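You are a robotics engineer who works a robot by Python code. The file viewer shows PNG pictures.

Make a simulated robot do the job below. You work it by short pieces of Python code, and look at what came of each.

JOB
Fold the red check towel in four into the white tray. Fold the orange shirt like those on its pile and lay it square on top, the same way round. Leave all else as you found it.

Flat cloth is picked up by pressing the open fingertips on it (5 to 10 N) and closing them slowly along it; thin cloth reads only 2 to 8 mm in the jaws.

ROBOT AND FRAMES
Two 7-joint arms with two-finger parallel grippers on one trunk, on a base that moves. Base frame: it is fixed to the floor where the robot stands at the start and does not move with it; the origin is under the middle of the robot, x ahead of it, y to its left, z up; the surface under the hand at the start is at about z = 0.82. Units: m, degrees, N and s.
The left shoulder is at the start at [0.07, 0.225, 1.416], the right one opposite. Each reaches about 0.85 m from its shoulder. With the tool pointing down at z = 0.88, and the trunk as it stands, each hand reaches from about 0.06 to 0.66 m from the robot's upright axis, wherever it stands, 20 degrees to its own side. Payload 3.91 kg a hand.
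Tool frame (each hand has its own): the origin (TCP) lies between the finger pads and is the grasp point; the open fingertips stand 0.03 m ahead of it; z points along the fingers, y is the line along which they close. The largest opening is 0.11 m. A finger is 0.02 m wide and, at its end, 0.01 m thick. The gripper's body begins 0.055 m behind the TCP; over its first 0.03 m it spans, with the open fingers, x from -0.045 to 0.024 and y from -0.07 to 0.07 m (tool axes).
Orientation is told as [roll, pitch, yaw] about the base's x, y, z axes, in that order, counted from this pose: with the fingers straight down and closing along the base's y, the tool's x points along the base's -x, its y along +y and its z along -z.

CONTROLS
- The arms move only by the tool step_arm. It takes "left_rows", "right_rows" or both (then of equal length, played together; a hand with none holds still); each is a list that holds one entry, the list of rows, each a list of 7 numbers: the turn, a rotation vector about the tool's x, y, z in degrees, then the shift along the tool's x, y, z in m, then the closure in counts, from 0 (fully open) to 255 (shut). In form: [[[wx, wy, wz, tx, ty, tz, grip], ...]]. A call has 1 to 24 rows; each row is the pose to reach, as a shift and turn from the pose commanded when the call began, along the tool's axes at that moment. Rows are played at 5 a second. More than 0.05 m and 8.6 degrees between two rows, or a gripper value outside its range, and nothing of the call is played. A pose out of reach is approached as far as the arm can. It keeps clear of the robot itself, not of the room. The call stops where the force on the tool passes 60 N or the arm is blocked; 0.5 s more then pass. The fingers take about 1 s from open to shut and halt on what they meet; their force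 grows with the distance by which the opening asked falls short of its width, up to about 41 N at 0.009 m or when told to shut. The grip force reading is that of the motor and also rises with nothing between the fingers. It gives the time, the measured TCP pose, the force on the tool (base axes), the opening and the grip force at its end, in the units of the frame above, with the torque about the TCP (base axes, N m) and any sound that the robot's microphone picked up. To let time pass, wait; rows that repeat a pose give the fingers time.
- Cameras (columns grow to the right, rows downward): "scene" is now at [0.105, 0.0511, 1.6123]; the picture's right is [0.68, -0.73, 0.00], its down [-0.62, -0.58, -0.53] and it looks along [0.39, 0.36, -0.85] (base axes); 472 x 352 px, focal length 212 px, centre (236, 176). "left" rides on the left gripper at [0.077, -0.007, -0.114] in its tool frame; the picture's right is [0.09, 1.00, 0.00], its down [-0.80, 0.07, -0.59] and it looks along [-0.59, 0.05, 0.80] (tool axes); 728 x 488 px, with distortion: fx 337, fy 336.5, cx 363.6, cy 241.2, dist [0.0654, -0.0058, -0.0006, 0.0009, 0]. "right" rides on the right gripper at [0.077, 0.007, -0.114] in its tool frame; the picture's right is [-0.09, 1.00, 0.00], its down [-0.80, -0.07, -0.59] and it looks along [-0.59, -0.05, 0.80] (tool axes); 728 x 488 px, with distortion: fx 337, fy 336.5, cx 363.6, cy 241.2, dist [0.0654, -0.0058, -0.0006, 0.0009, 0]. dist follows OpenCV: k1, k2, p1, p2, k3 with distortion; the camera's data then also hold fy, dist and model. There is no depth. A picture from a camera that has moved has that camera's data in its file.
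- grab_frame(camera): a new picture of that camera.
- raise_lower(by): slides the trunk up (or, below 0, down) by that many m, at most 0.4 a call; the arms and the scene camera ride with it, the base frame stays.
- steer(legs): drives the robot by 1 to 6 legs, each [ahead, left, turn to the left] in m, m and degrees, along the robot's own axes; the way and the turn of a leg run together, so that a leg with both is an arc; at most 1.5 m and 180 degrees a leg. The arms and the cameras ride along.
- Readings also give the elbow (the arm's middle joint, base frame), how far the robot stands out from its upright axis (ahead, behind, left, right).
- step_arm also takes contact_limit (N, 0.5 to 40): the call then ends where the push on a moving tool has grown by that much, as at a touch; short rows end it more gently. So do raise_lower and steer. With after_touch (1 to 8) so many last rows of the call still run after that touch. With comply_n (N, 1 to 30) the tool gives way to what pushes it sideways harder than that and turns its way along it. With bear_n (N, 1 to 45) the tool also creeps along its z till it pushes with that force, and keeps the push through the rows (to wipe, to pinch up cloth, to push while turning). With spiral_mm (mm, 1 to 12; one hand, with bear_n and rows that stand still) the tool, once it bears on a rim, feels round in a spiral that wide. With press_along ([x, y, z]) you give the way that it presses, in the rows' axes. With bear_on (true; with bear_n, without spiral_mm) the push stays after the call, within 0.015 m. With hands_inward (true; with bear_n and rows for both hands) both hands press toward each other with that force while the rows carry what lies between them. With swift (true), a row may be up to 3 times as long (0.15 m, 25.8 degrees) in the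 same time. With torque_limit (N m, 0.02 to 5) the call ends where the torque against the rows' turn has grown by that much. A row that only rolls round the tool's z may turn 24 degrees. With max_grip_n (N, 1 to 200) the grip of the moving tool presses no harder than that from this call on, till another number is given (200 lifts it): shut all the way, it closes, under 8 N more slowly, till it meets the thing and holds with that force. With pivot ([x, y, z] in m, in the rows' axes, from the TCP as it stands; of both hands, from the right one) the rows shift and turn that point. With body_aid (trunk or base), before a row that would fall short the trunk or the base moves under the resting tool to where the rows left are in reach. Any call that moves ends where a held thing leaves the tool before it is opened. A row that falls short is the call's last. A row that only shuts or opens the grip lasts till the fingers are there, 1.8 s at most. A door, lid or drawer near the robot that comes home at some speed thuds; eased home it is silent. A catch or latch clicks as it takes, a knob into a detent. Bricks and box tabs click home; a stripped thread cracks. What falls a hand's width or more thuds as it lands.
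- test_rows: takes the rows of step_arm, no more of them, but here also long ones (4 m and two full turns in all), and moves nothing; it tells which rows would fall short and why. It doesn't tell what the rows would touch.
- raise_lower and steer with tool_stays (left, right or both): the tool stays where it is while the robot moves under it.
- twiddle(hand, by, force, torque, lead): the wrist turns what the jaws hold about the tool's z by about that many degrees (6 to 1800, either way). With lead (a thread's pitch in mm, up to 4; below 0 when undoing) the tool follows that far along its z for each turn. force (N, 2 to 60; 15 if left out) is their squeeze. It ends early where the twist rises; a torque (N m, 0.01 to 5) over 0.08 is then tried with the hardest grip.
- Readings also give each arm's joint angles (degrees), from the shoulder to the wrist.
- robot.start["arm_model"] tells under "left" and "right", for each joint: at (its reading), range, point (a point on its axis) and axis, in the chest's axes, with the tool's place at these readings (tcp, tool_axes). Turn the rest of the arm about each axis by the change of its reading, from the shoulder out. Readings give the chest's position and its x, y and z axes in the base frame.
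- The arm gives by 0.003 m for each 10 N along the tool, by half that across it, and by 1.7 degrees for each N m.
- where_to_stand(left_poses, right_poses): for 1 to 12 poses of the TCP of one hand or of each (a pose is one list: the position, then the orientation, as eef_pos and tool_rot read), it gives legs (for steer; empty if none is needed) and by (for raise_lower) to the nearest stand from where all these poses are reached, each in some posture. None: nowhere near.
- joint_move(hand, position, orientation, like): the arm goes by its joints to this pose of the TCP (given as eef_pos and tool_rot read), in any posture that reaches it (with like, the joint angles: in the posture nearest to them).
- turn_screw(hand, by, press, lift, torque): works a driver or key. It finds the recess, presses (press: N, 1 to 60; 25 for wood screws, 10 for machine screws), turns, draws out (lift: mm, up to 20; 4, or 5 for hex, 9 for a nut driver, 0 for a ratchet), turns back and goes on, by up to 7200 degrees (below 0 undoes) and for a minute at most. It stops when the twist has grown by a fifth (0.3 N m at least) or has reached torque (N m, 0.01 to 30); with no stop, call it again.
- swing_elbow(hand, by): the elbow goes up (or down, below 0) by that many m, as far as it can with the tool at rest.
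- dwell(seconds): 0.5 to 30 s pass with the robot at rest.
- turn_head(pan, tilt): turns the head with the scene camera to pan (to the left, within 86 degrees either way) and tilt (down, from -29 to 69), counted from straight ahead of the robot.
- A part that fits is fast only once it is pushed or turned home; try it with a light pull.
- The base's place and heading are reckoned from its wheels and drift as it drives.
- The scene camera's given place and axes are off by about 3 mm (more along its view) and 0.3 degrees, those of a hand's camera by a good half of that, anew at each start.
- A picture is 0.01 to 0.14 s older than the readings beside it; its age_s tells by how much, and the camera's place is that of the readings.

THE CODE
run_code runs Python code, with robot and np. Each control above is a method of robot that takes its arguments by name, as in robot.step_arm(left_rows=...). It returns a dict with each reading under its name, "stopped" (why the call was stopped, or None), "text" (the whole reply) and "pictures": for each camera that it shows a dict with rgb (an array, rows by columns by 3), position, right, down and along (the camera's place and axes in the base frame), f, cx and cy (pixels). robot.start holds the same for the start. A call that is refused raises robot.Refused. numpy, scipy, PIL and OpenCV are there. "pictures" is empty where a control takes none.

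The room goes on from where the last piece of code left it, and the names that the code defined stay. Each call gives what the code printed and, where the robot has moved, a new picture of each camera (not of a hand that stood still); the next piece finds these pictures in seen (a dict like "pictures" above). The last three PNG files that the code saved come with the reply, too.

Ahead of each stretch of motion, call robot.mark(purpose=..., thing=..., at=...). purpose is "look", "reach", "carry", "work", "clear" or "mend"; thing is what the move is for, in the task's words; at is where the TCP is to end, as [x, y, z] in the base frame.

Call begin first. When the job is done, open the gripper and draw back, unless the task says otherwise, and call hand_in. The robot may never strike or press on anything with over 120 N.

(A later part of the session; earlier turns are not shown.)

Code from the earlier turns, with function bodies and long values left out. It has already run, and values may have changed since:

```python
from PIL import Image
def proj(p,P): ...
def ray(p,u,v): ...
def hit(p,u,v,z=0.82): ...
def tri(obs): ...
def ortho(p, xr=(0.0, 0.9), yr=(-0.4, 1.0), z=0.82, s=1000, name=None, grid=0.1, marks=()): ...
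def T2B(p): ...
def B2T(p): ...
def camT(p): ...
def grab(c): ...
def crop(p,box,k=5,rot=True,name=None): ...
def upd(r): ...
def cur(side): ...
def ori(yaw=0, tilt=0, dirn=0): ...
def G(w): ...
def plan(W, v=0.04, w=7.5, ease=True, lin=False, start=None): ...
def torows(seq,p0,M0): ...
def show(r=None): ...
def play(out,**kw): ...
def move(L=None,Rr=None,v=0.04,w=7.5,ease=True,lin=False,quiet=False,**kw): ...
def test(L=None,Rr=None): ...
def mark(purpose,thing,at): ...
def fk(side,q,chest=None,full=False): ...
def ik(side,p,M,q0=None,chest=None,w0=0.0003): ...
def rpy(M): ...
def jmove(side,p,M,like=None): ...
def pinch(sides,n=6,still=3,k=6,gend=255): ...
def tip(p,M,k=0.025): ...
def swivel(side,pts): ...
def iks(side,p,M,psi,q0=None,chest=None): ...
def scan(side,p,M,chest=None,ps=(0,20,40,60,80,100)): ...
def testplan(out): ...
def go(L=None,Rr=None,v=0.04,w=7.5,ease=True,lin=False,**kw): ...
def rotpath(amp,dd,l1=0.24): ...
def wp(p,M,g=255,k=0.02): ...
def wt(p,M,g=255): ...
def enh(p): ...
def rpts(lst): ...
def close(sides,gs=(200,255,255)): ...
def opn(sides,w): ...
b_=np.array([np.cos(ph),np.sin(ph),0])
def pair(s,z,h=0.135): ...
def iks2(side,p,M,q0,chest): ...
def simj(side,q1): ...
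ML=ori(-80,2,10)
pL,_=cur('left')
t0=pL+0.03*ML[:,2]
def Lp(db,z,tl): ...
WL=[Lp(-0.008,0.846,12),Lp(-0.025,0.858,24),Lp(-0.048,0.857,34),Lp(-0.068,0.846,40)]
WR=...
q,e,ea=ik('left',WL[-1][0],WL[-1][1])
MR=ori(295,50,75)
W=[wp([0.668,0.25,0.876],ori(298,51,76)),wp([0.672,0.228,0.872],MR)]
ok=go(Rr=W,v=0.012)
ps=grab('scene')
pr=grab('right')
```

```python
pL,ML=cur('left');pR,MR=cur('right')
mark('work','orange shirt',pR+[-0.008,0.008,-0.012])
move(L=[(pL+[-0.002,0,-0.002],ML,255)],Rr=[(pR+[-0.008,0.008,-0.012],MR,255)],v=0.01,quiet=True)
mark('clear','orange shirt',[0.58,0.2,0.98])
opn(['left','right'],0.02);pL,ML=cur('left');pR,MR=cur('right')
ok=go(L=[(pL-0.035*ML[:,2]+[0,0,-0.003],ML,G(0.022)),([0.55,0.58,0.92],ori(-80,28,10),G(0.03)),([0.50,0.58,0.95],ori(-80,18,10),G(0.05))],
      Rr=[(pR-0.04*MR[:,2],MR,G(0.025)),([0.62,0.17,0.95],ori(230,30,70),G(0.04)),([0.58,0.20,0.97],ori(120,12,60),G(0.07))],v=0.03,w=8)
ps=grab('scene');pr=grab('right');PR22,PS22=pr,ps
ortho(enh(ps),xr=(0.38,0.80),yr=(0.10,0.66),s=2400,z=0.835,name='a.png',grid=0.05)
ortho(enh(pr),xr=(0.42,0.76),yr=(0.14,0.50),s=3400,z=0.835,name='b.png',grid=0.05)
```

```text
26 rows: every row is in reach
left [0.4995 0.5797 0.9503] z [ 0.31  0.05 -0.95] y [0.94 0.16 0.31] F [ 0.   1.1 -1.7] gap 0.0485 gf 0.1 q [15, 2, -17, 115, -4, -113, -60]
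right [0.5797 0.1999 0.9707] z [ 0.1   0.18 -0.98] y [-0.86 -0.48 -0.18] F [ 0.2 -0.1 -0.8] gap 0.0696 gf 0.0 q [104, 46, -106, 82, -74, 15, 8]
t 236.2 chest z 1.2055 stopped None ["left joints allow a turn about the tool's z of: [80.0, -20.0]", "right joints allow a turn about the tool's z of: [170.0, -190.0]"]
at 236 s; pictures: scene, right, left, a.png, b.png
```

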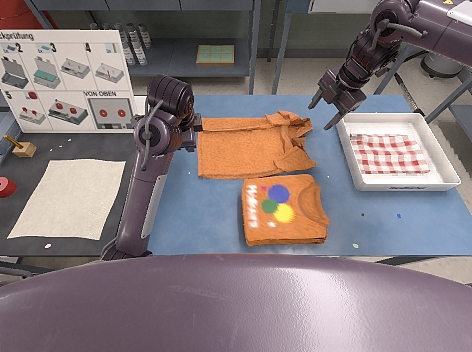

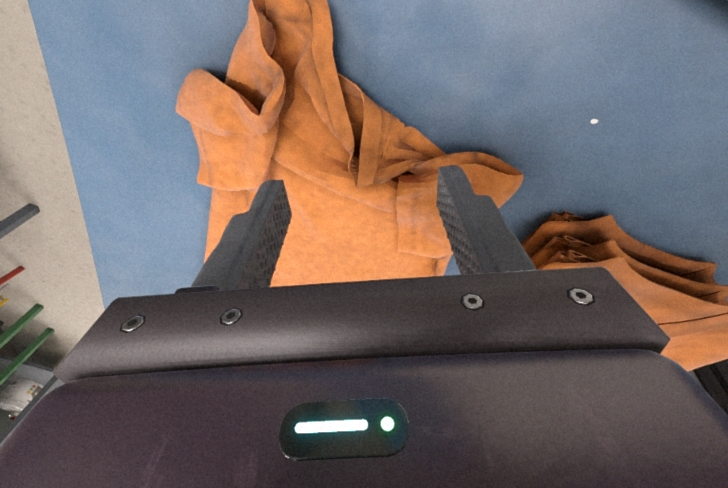

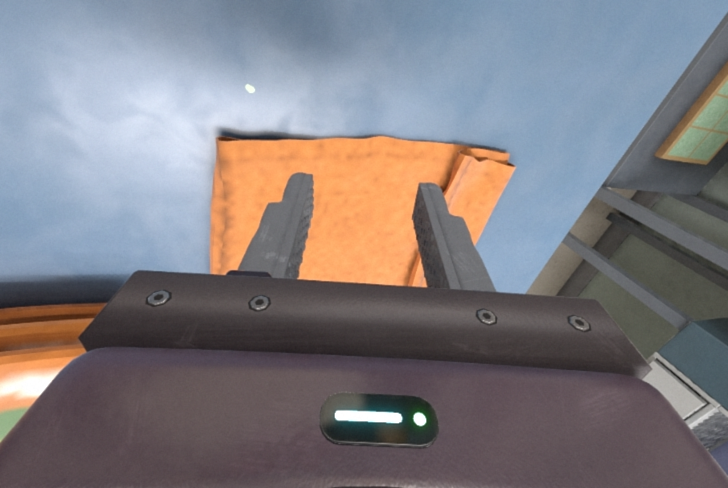

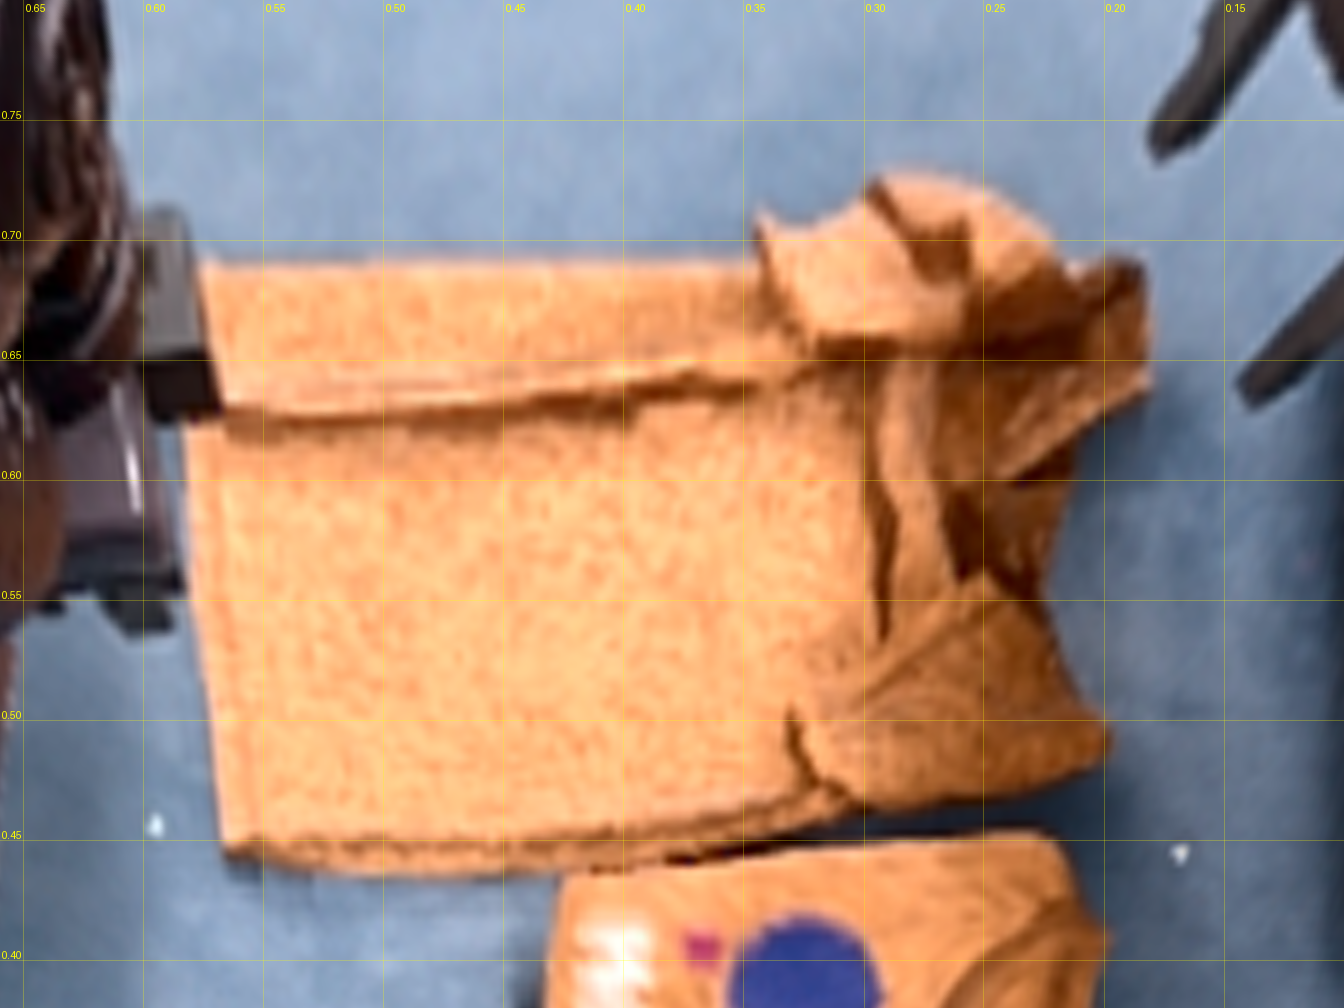

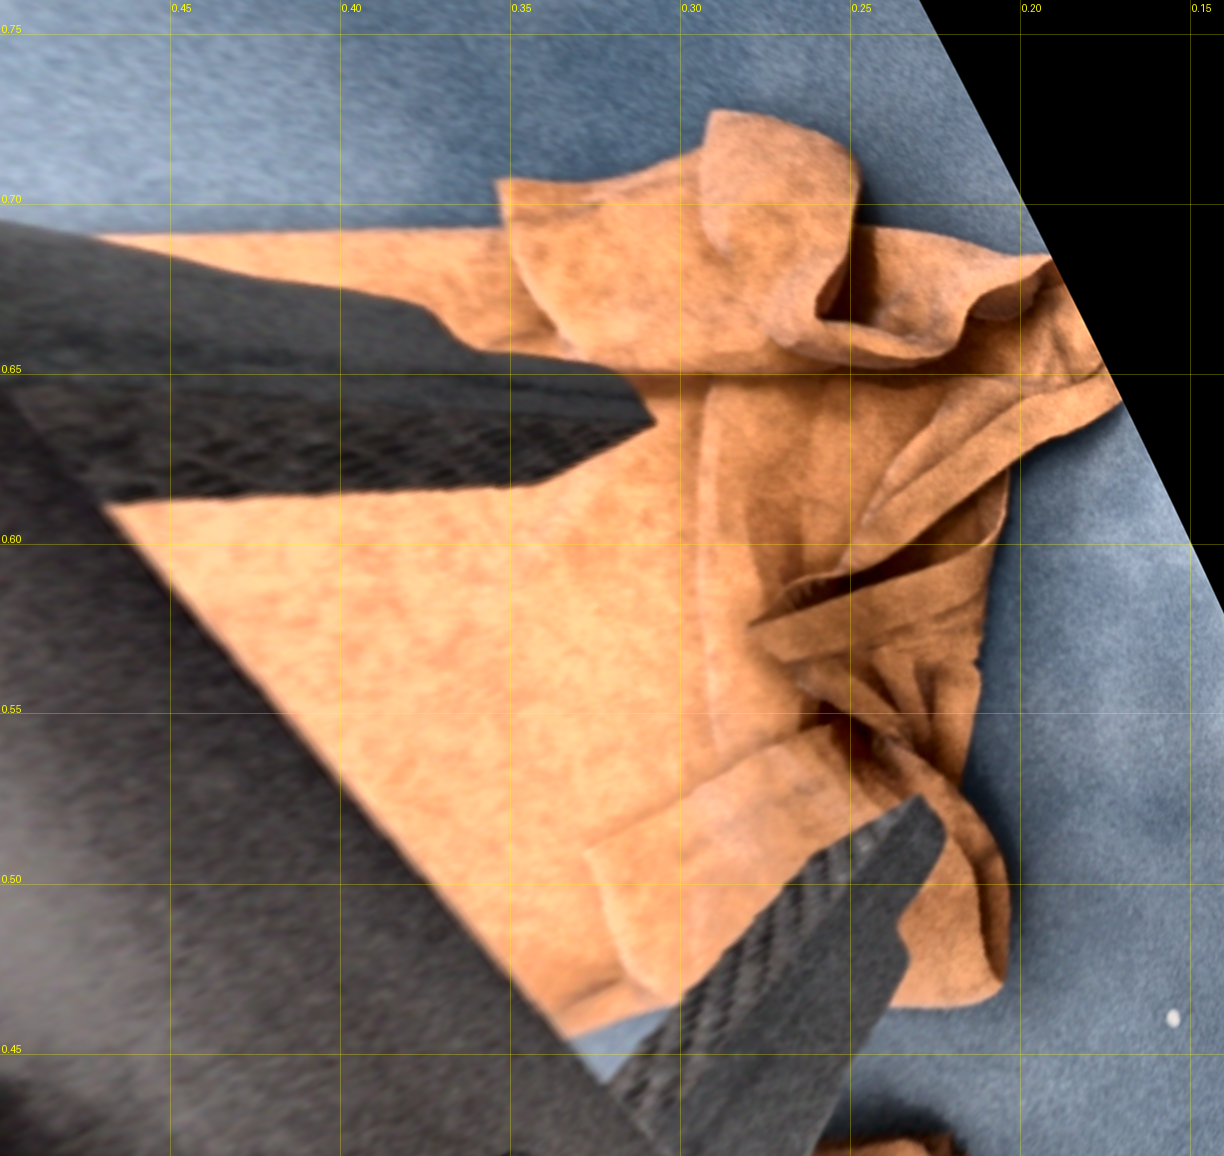

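```python
PS=grab('scene'); PR=grab('right'); PL=grab('left')
show()
```

```text
left [0.4995 0.5797 0.9503] z [ 0.31  0.05 -0.95] y [0.94 0.16 0.31] F [ 0.   1.1 -1.7] gap 0.0485 gf 0.1 q [15, 2, -17, 115, -4, -113, -60]
right [0.5797 0.1999 0.9707] z [ 0.1   0.18 -0.98] y [-0.86 -0.48 -0.18] F [ 0.2 -0.1 -0.8] gap 0.0696 gf 0.0 q [104, 46, -106, 82, -74, 15, 8]
t 236.2 chest z 1.2055 stopped None ["left joints allow a turn about the tool's z of: [80.0, -20.0]", "right joints allow a turn about the tool's z of: [170.0, -190.0]"]
at 236 s; pictures: none, as the robot has not moved
```

```python
ortho(enh(PS),(0.15,0.85),(0.05,0.8),z=0.825,s=1400,name='a.png',grid=0.05)
ortho(enh(PR),(0.38,0.78),(0.1,0.5),z=0.825,s=2400,name='b.png',grid=0.05)
ortho(enh(PL),(0.35,0.8),(0.3,0.75),z=0.825,s=2000,name='c.png',grid=0.05)
```

```text
at 236 s; pictures: a.png, b.png, c.png
```

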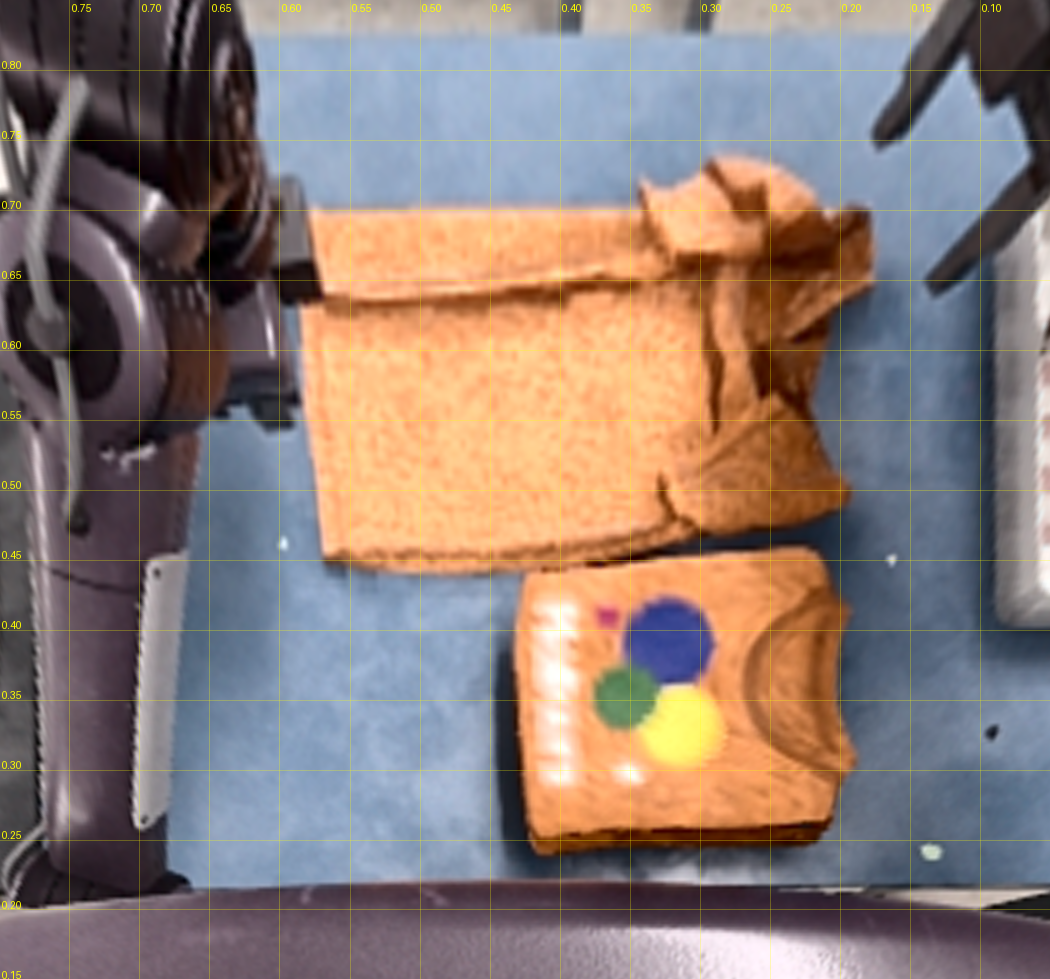

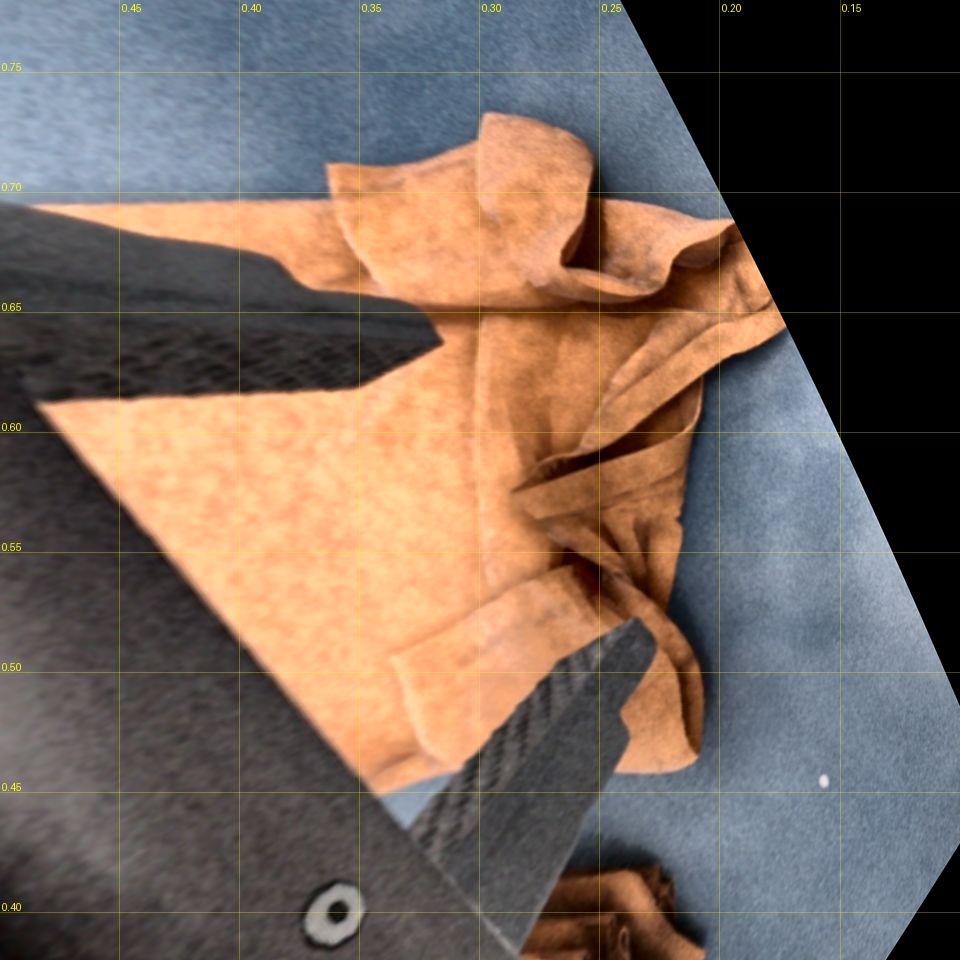

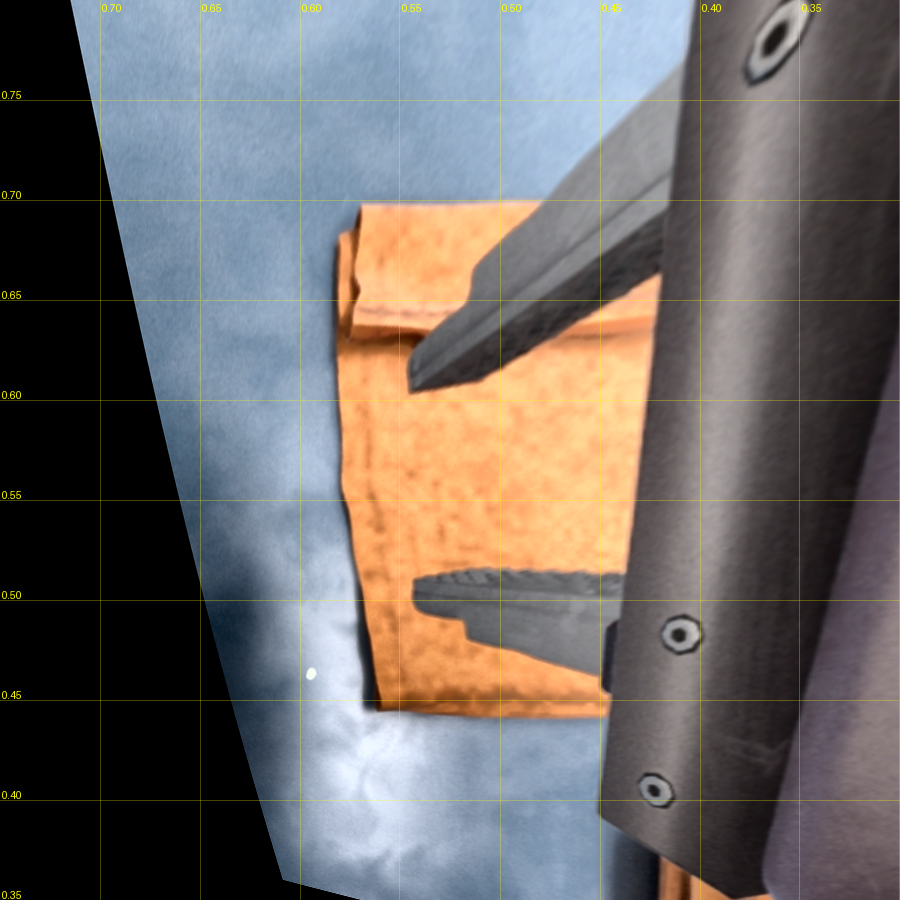

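```python
Image.fromarray(enh(PR)['rgb']).resize((1456,976),Image.BICUBIC).save('a.png')
print(proj(PS,np.array([[0.575,0.278,0.83],[0.72,0.3,0.83],[0.47,0.2,0.83]])))
crop(enh(PS),(240,60,360,190),k=8,rot=False,name='b.png')
print(PR['position'],PS['position'])
```

```text
[[286.69754144 143.48425608]
 [276.37096814 112.67265097]
 [315.34655854 170.02976396]]
[0.60018377 0.11054922 1.0728    ] [0.1210731  0.44694622 1.3997    ]
at 236 s; pictures: a.png, b.png
```

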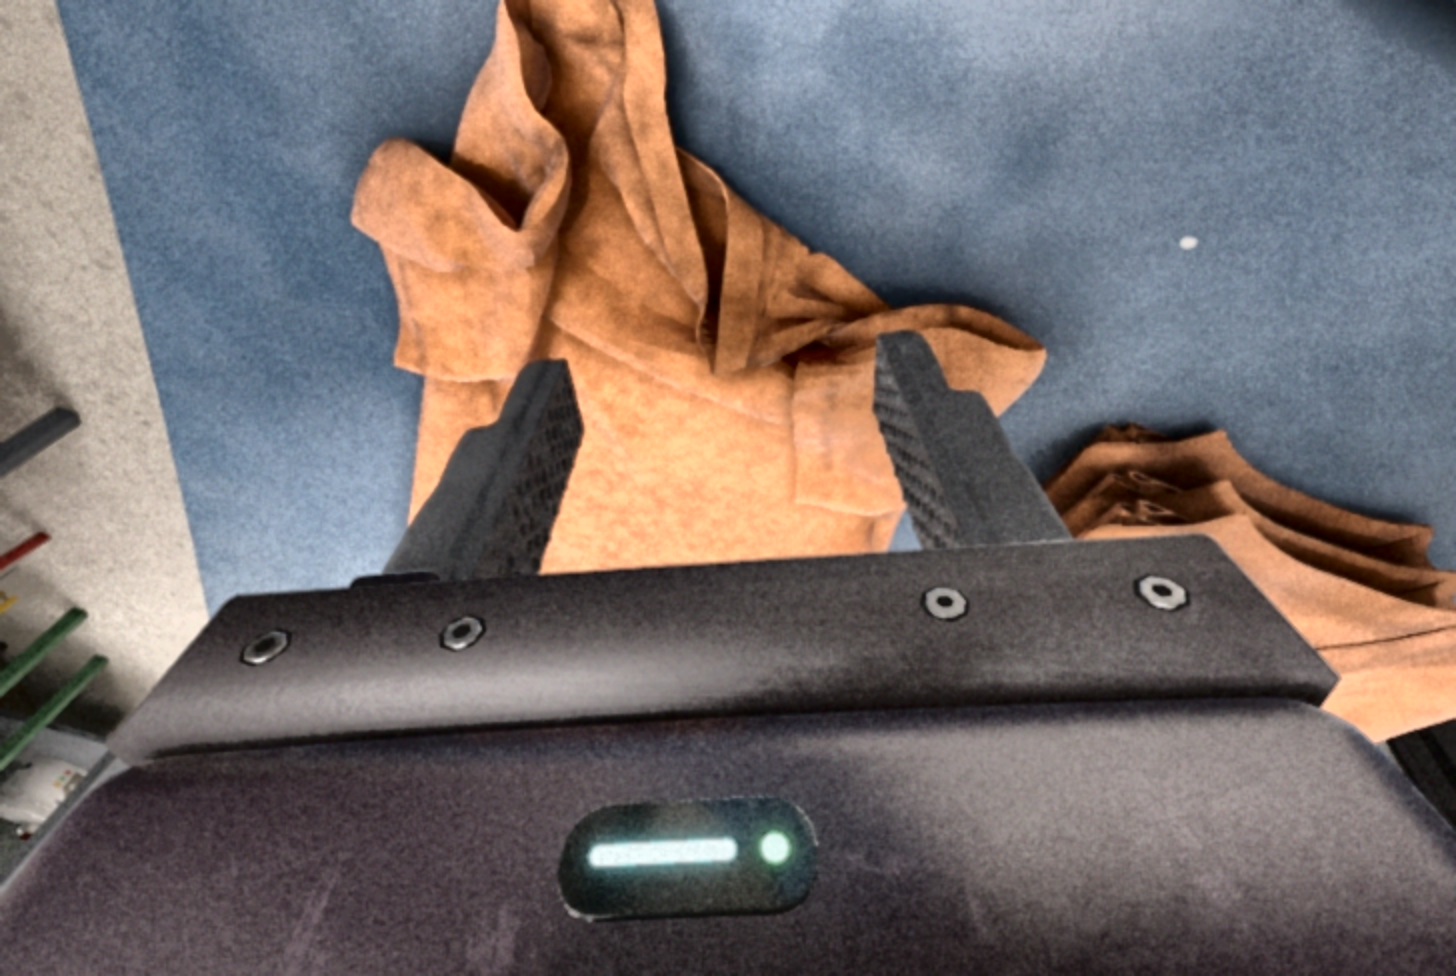

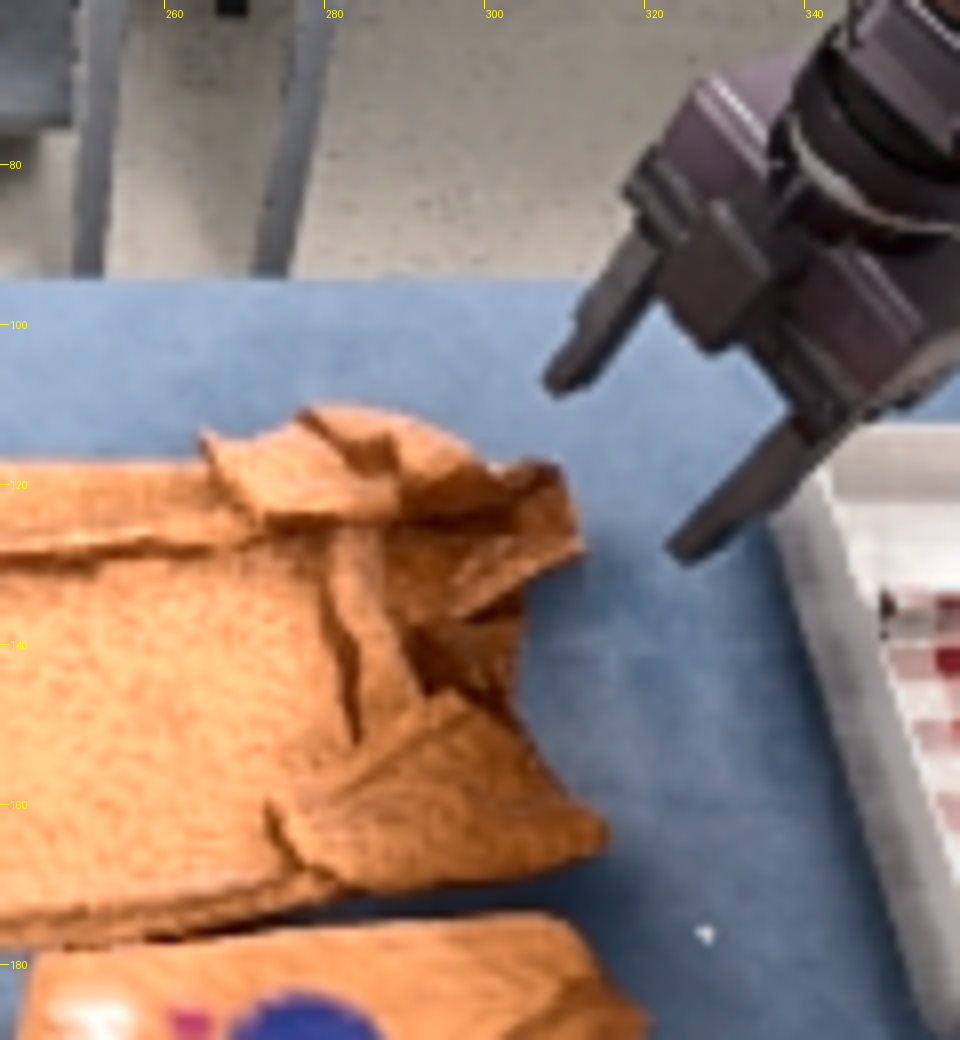

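```python
PR23,PS23=PR,PS
M=ori(180,15,-90)
mark('reach','orange shirt collar',tip([0.579,0.268,0.84],M,0.03))
ok=go(Rr=[wt([0.579,0.272,0.885],M,G(0.044))])
PR=grab('right');PS=grab('scene')
Image.fromarray(enh(PR)['rgb']).resize((1456,976),Image.BICUBIC).save('a.png')
ortho(enh(PR),(0.45,0.75),(0.12,0.42),z=0.845,s=3000,name='b.png',grid=0.05)
print(PR['position'])
```

```text
11 rows: every row is in reach
left [0.4997 0.5806 0.9498] z [ 0.31  0.05 -0.95] y [0.94 0.16 0.31] F [ 1.5 -0.6 -1.1] gap 0.0485 gf 0.0 q [15, 2, -17, 115, -4, -113, -60]
right [0.5788 0.2811 0.9137] z [ 0.01 -0.26 -0.97] y [ 0.01 -0.96  0.26] F [-0.5 -1.  -0.2] gap 0.0444 gf 0.0 q [107, 10, -130, 70, -74, 20, -35]
t 238.9 chest z 1.2056 stopped None ["right joints allow a turn about the tool's z of: [210.0, -140.0]"]
[0.65477195 0.30566811 1.0254    ]
at 239 s; pictures: scene, right, a.png, b.png
```

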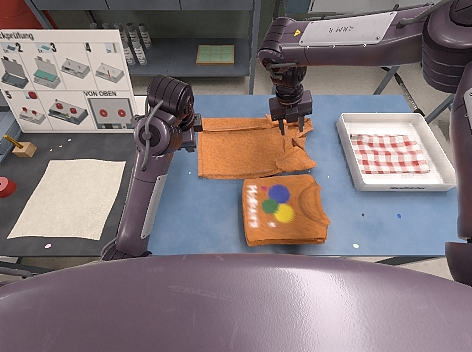

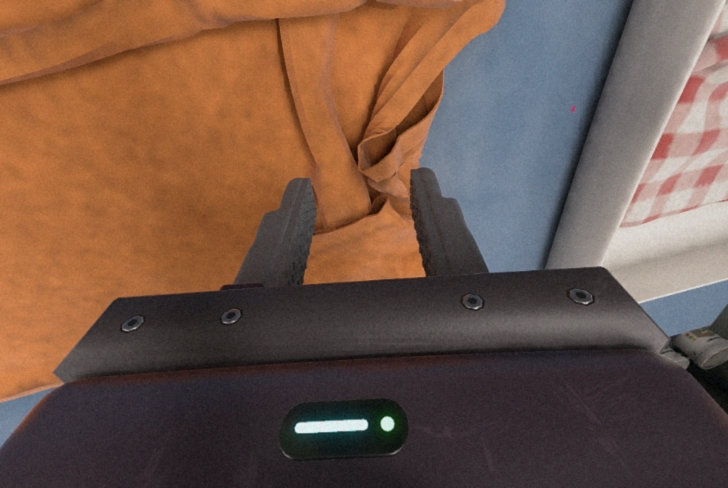

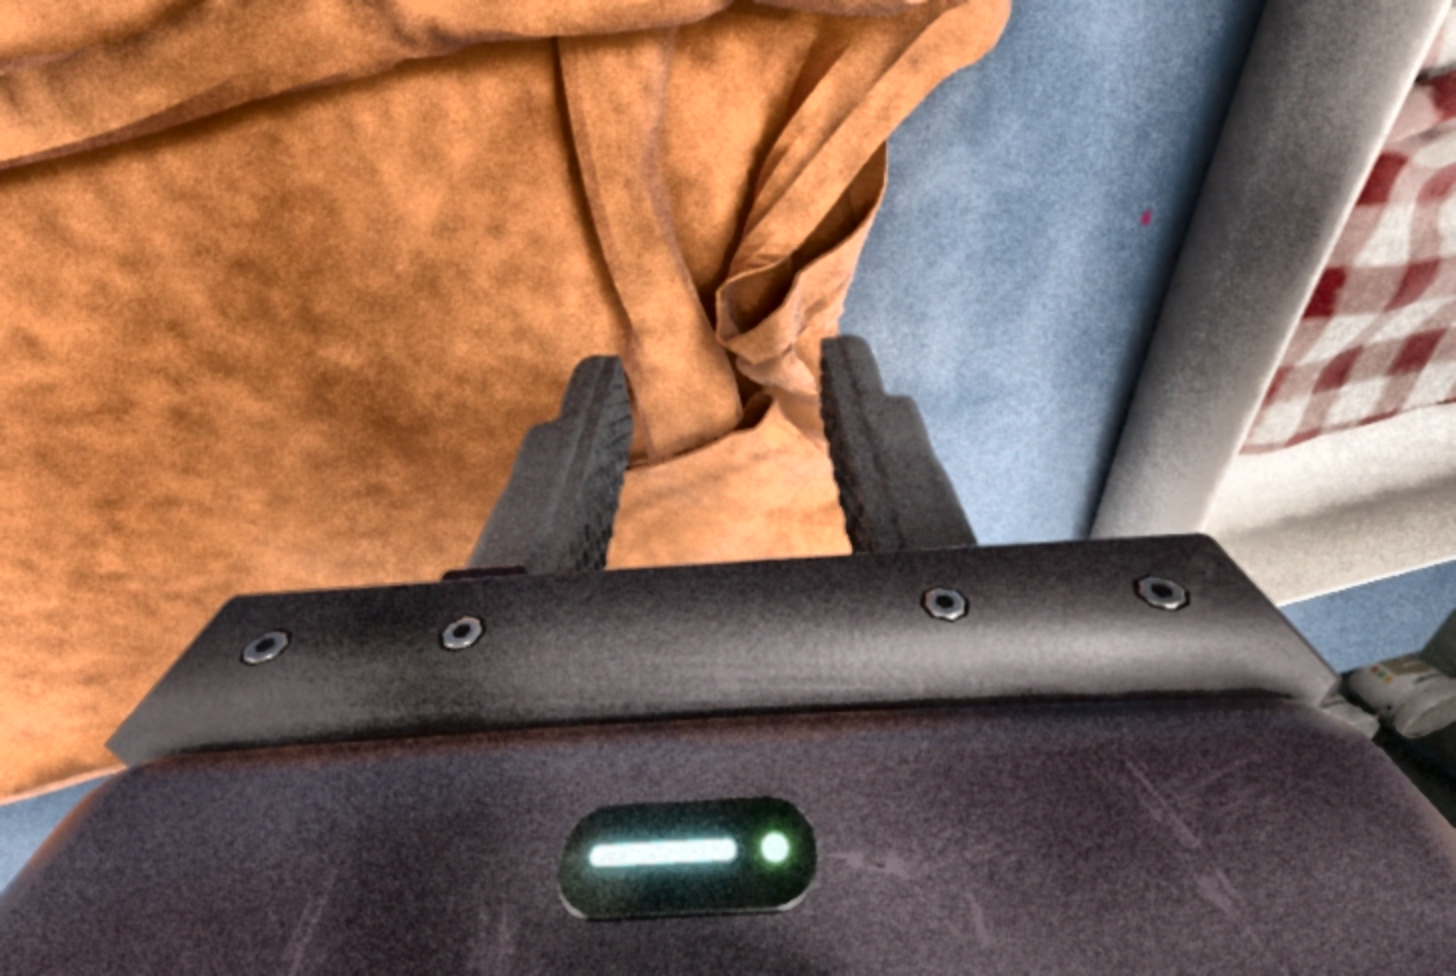

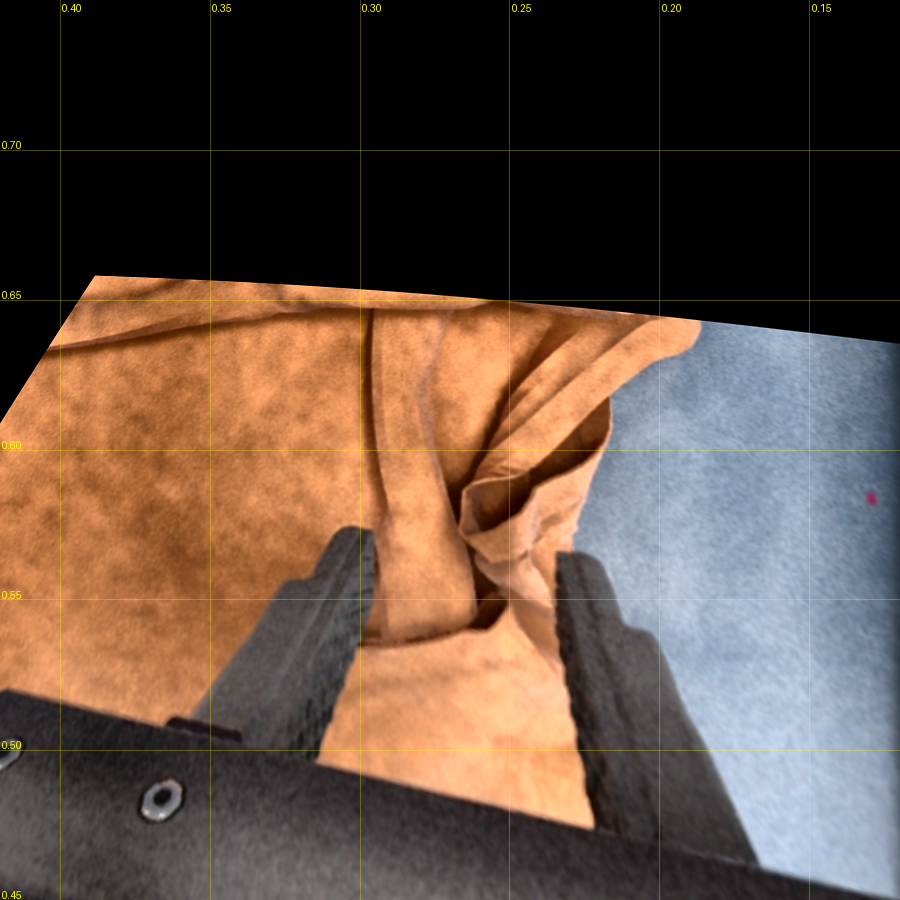

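```python
M=ori(180,15,-90)
r=move(Rr=[wt([0.577,0.256,0.851],M,G(0.044))],v=0.025)
r=move(Rr=[wt([0.577,0.250,0.845],M,G(0.024)),wt([0.577,0.249,0.840],M,G(0.012))],v=0.004,quiet=True)
close(['right'])
PR=grab('right')
crop(enh(PR),(230,60,530,300),k=4,rot=False,name='a.png')
```

```text
left [0.4998 0.5805 0.9498] z [ 0.31  0.05 -0.95] y [0.94 0.16 0.31] F [ 1.6 -0.4 -1.1] gap 0.0485 gf 0.0 q [15, 2, -17, 115, -4, -113, -60]
right [0.5768 0.2634 0.8795] z [-0.   -0.26 -0.97] y [-0.   -0.97  0.26] F [-1.1  0.3  0.4] gap 0.0444 gf 0.0 q [103, 12, -131, 69, -71, 17, -35]
t 240.1 chest z 1.2056 stopped None ["right joints allow a turn about the tool's z of: [210.0, -140.0]"]
left [0.4998 0.5806 0.9498] z [ 0.31  0.05 -0.95] y [0.94 0.16 0.31] F [ 1.6 -0.2 -1.5] gap 0.0485 gf 0.0 q [15, 2, -17, 115, -4, -113, -60]
right [0.5773 0.257  0.8697] z [-0.   -0.26 -0.96] y [-0.   -0.96  0.26] F [-0.7 -0.5  0.1] gap 0.0026 gf 6.8 q [102, 12, -132, 69, -70, 16, -35]
t 247.4 chest z 1.2056 stopped None ["right joints allow a turn about the tool's z of: [210.0, -140.0]"]
at 247 s; pictures: scene, right, a.png
```

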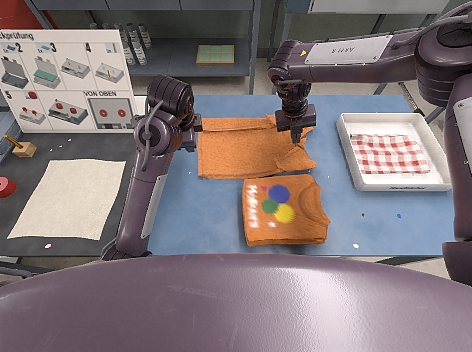

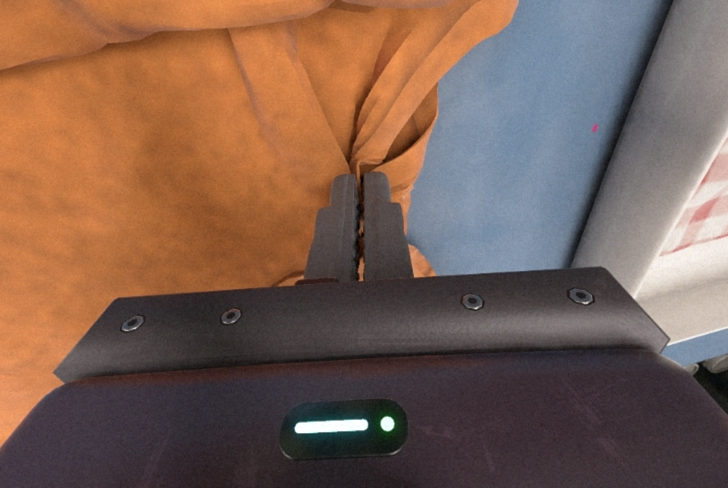

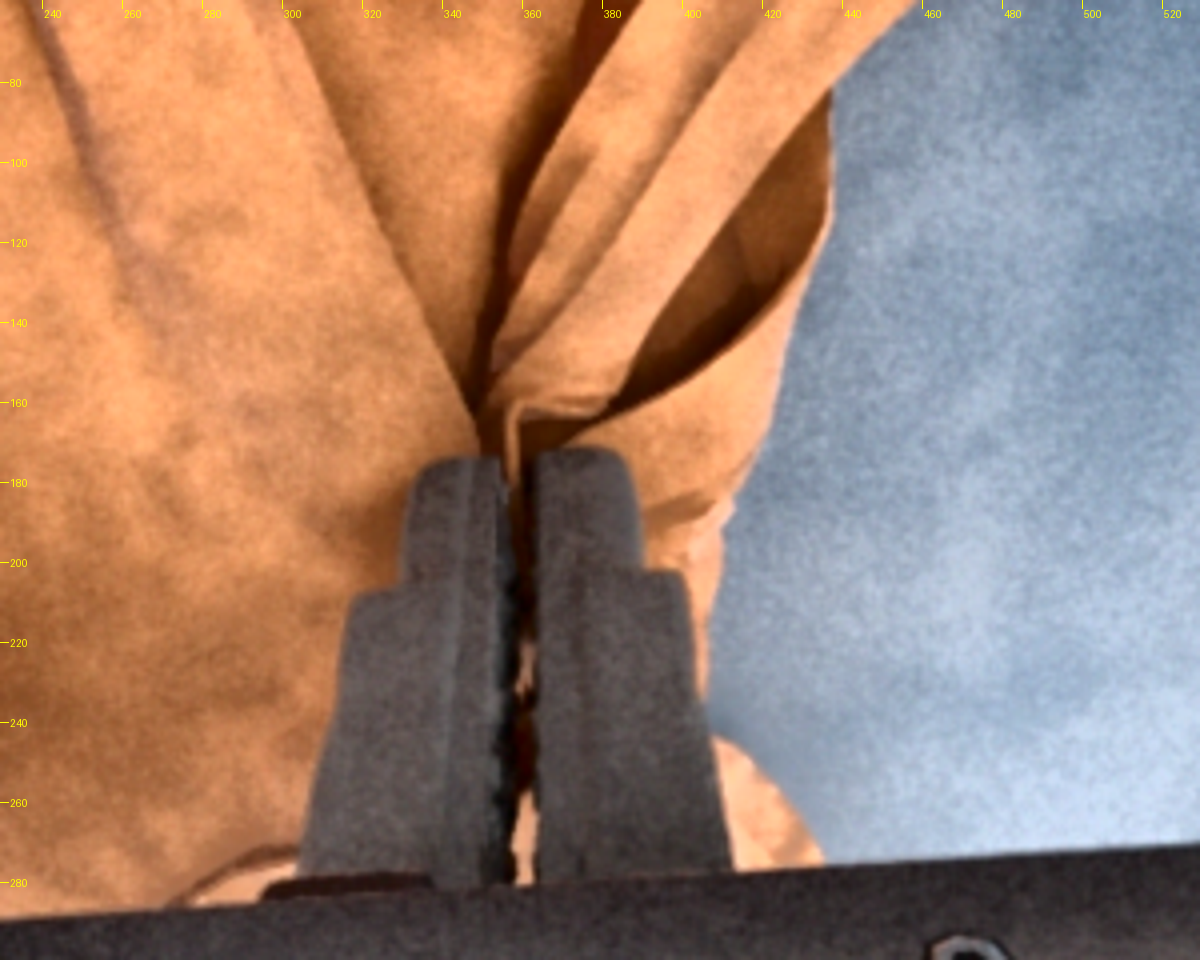

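```python
mark('work','orange shirt collar',tip([0.552,0.165,0.833],ori(180,35,90),0.03))
ok=go(Rr=[wt([0.572,0.232,0.858],ori(180,3,-90)),wt([0.562,0.198,0.856],ori(180,15,90))],v=0.025)
PR=grab('right');PS=grab('scene')
Image.fromarray(enh(PR)['rgb']).resize((1456,976),Image.BICUBIC).save('a.png')
ortho(enh(PS),(0.35,0.8),(0.05,0.65),z=0.825,s=1600,name='b.png',grid=0.05)
```

```text
6 rows: every row is in reach
left [0.4999 0.5801 0.9498] z [ 0.31  0.05 -0.95] y [0.94 0.16 0.31] F [ 1.  -0.7 -0.8] gap 0.0485 gf 0.1 q [15, 2, -17, 115, -4, -113, -60]
right [0.5617 0.1891 0.884 ] z [-0.    0.27 -0.96] y [ 0.01 -0.96 -0.27] F [ 0.5 -0.2  0.4] gap 0.0026 gf 7.3 q [103, 44, -124, 79, -57, 26, -51]
t 249.2 chest z 1.2051 stopped None ["right joints allow a turn about the tool's z of: [240.0, -130.0]"]
at 249 s; pictures: scene, right, a.png, b.png
```

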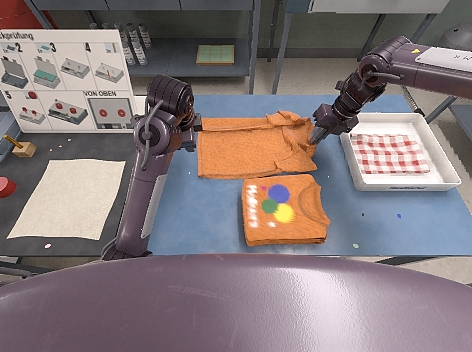

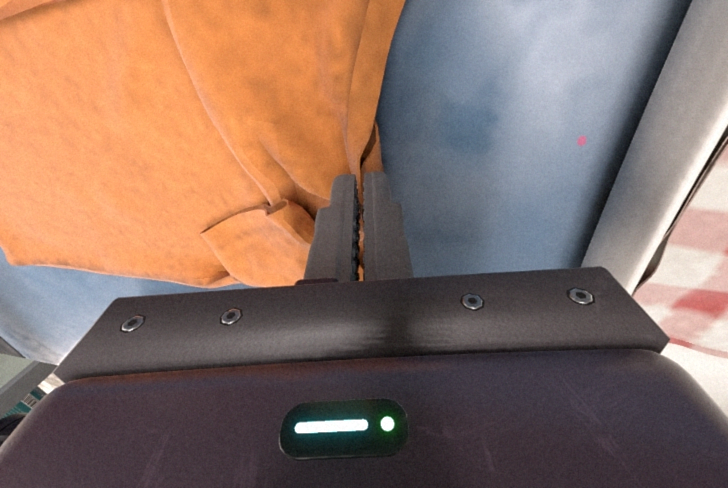

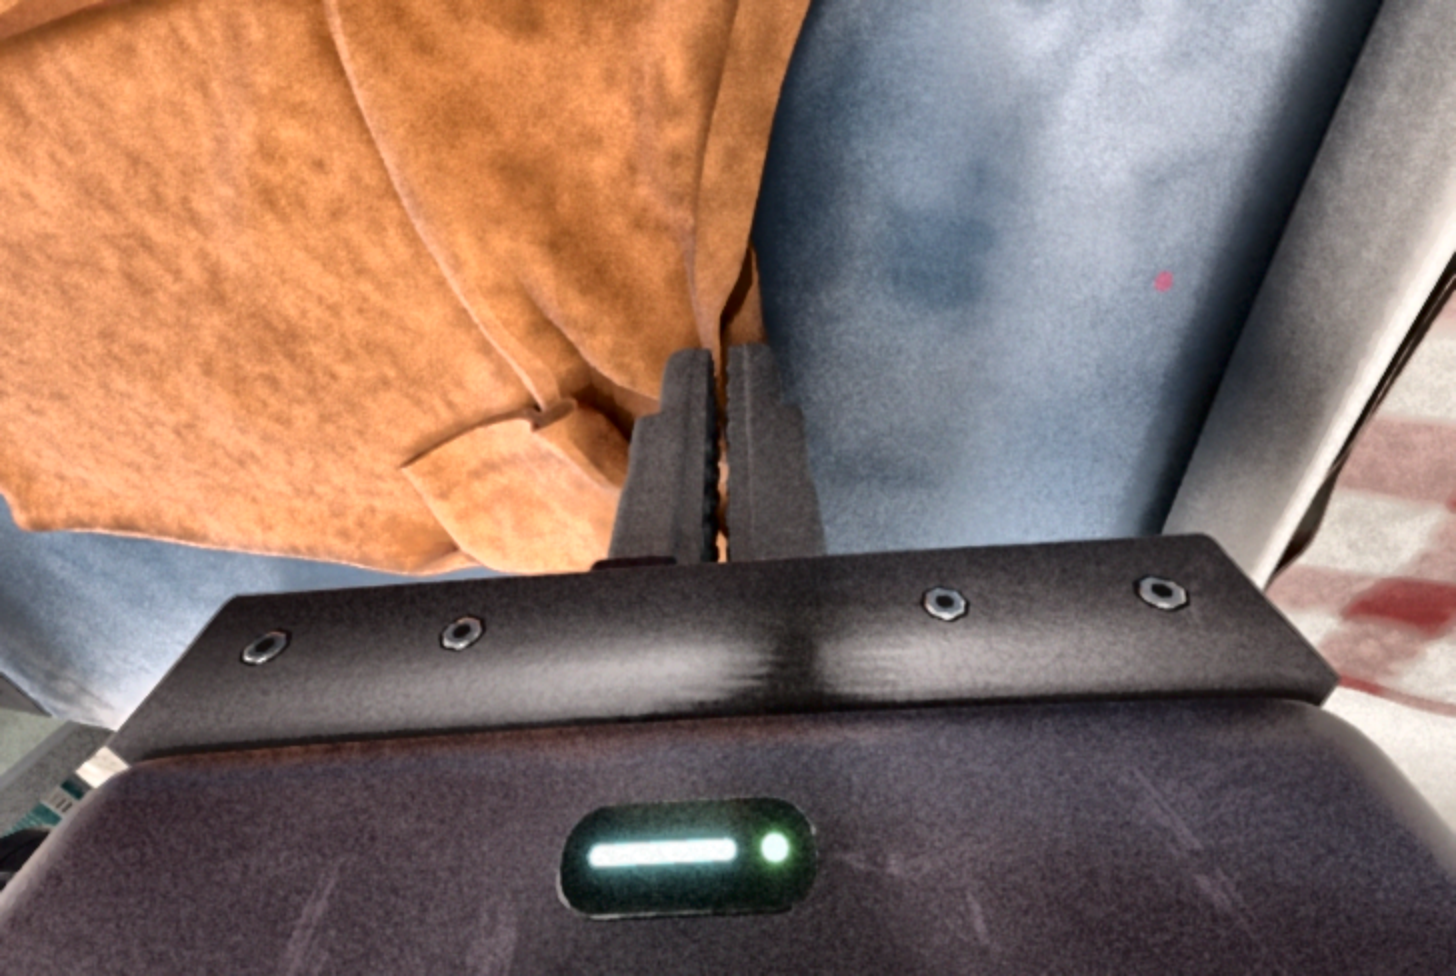

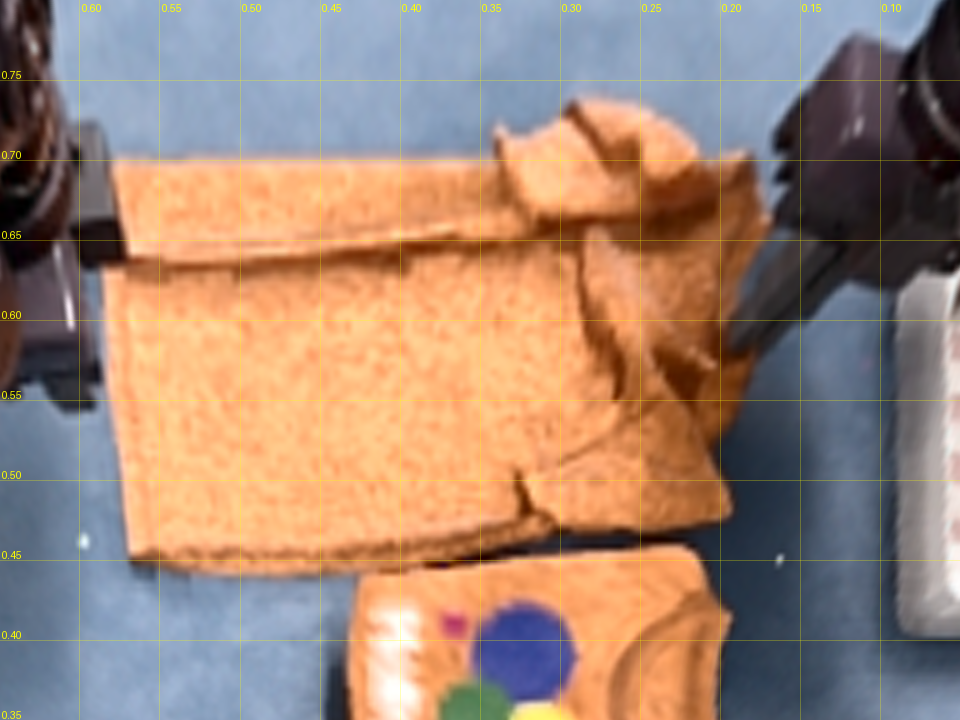

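```python
ok=go(Rr=[wt([0.556,0.170,0.846],ori(180,18,90)),wt([0.552,0.146,0.836],ori(180,20,90))],v=0.02)
PR=grab('right');PS=grab('scene')
Image.fromarray(enh(PR)['rgb']).resize((1456,976),Image.BICUBIC).save('a.png')
ortho(enh(PS),(0.35,0.8),(0.05,0.65),z=0.825,s=1600,name='b.png',grid=0.05)
```

```text
5 rows: every row is in reach
left [0.4999 0.5798 0.9499] z [ 0.31  0.05 -0.95] y [0.94 0.16 0.31] F [ 1.8 -1.5 -1.3] gap 0.0485 gf 0.1 q [15, 2, -17, 115, -4, -113, -60]
right [0.552  0.1362 0.8651] z [-0.    0.34 -0.94] y [-0.   -0.94 -0.34] F [ 0.9  0.4 -0.8] gap 0.0026 gf 7.0 q [100, 50, -125, 75, -55, 30, -59]
t 251.4 chest z 1.2051 stopped None ["right joints allow a turn about the tool's z of: [250.0, -120.0]"]
at 252 s; pictures: scene, right, a.png, b.png
```

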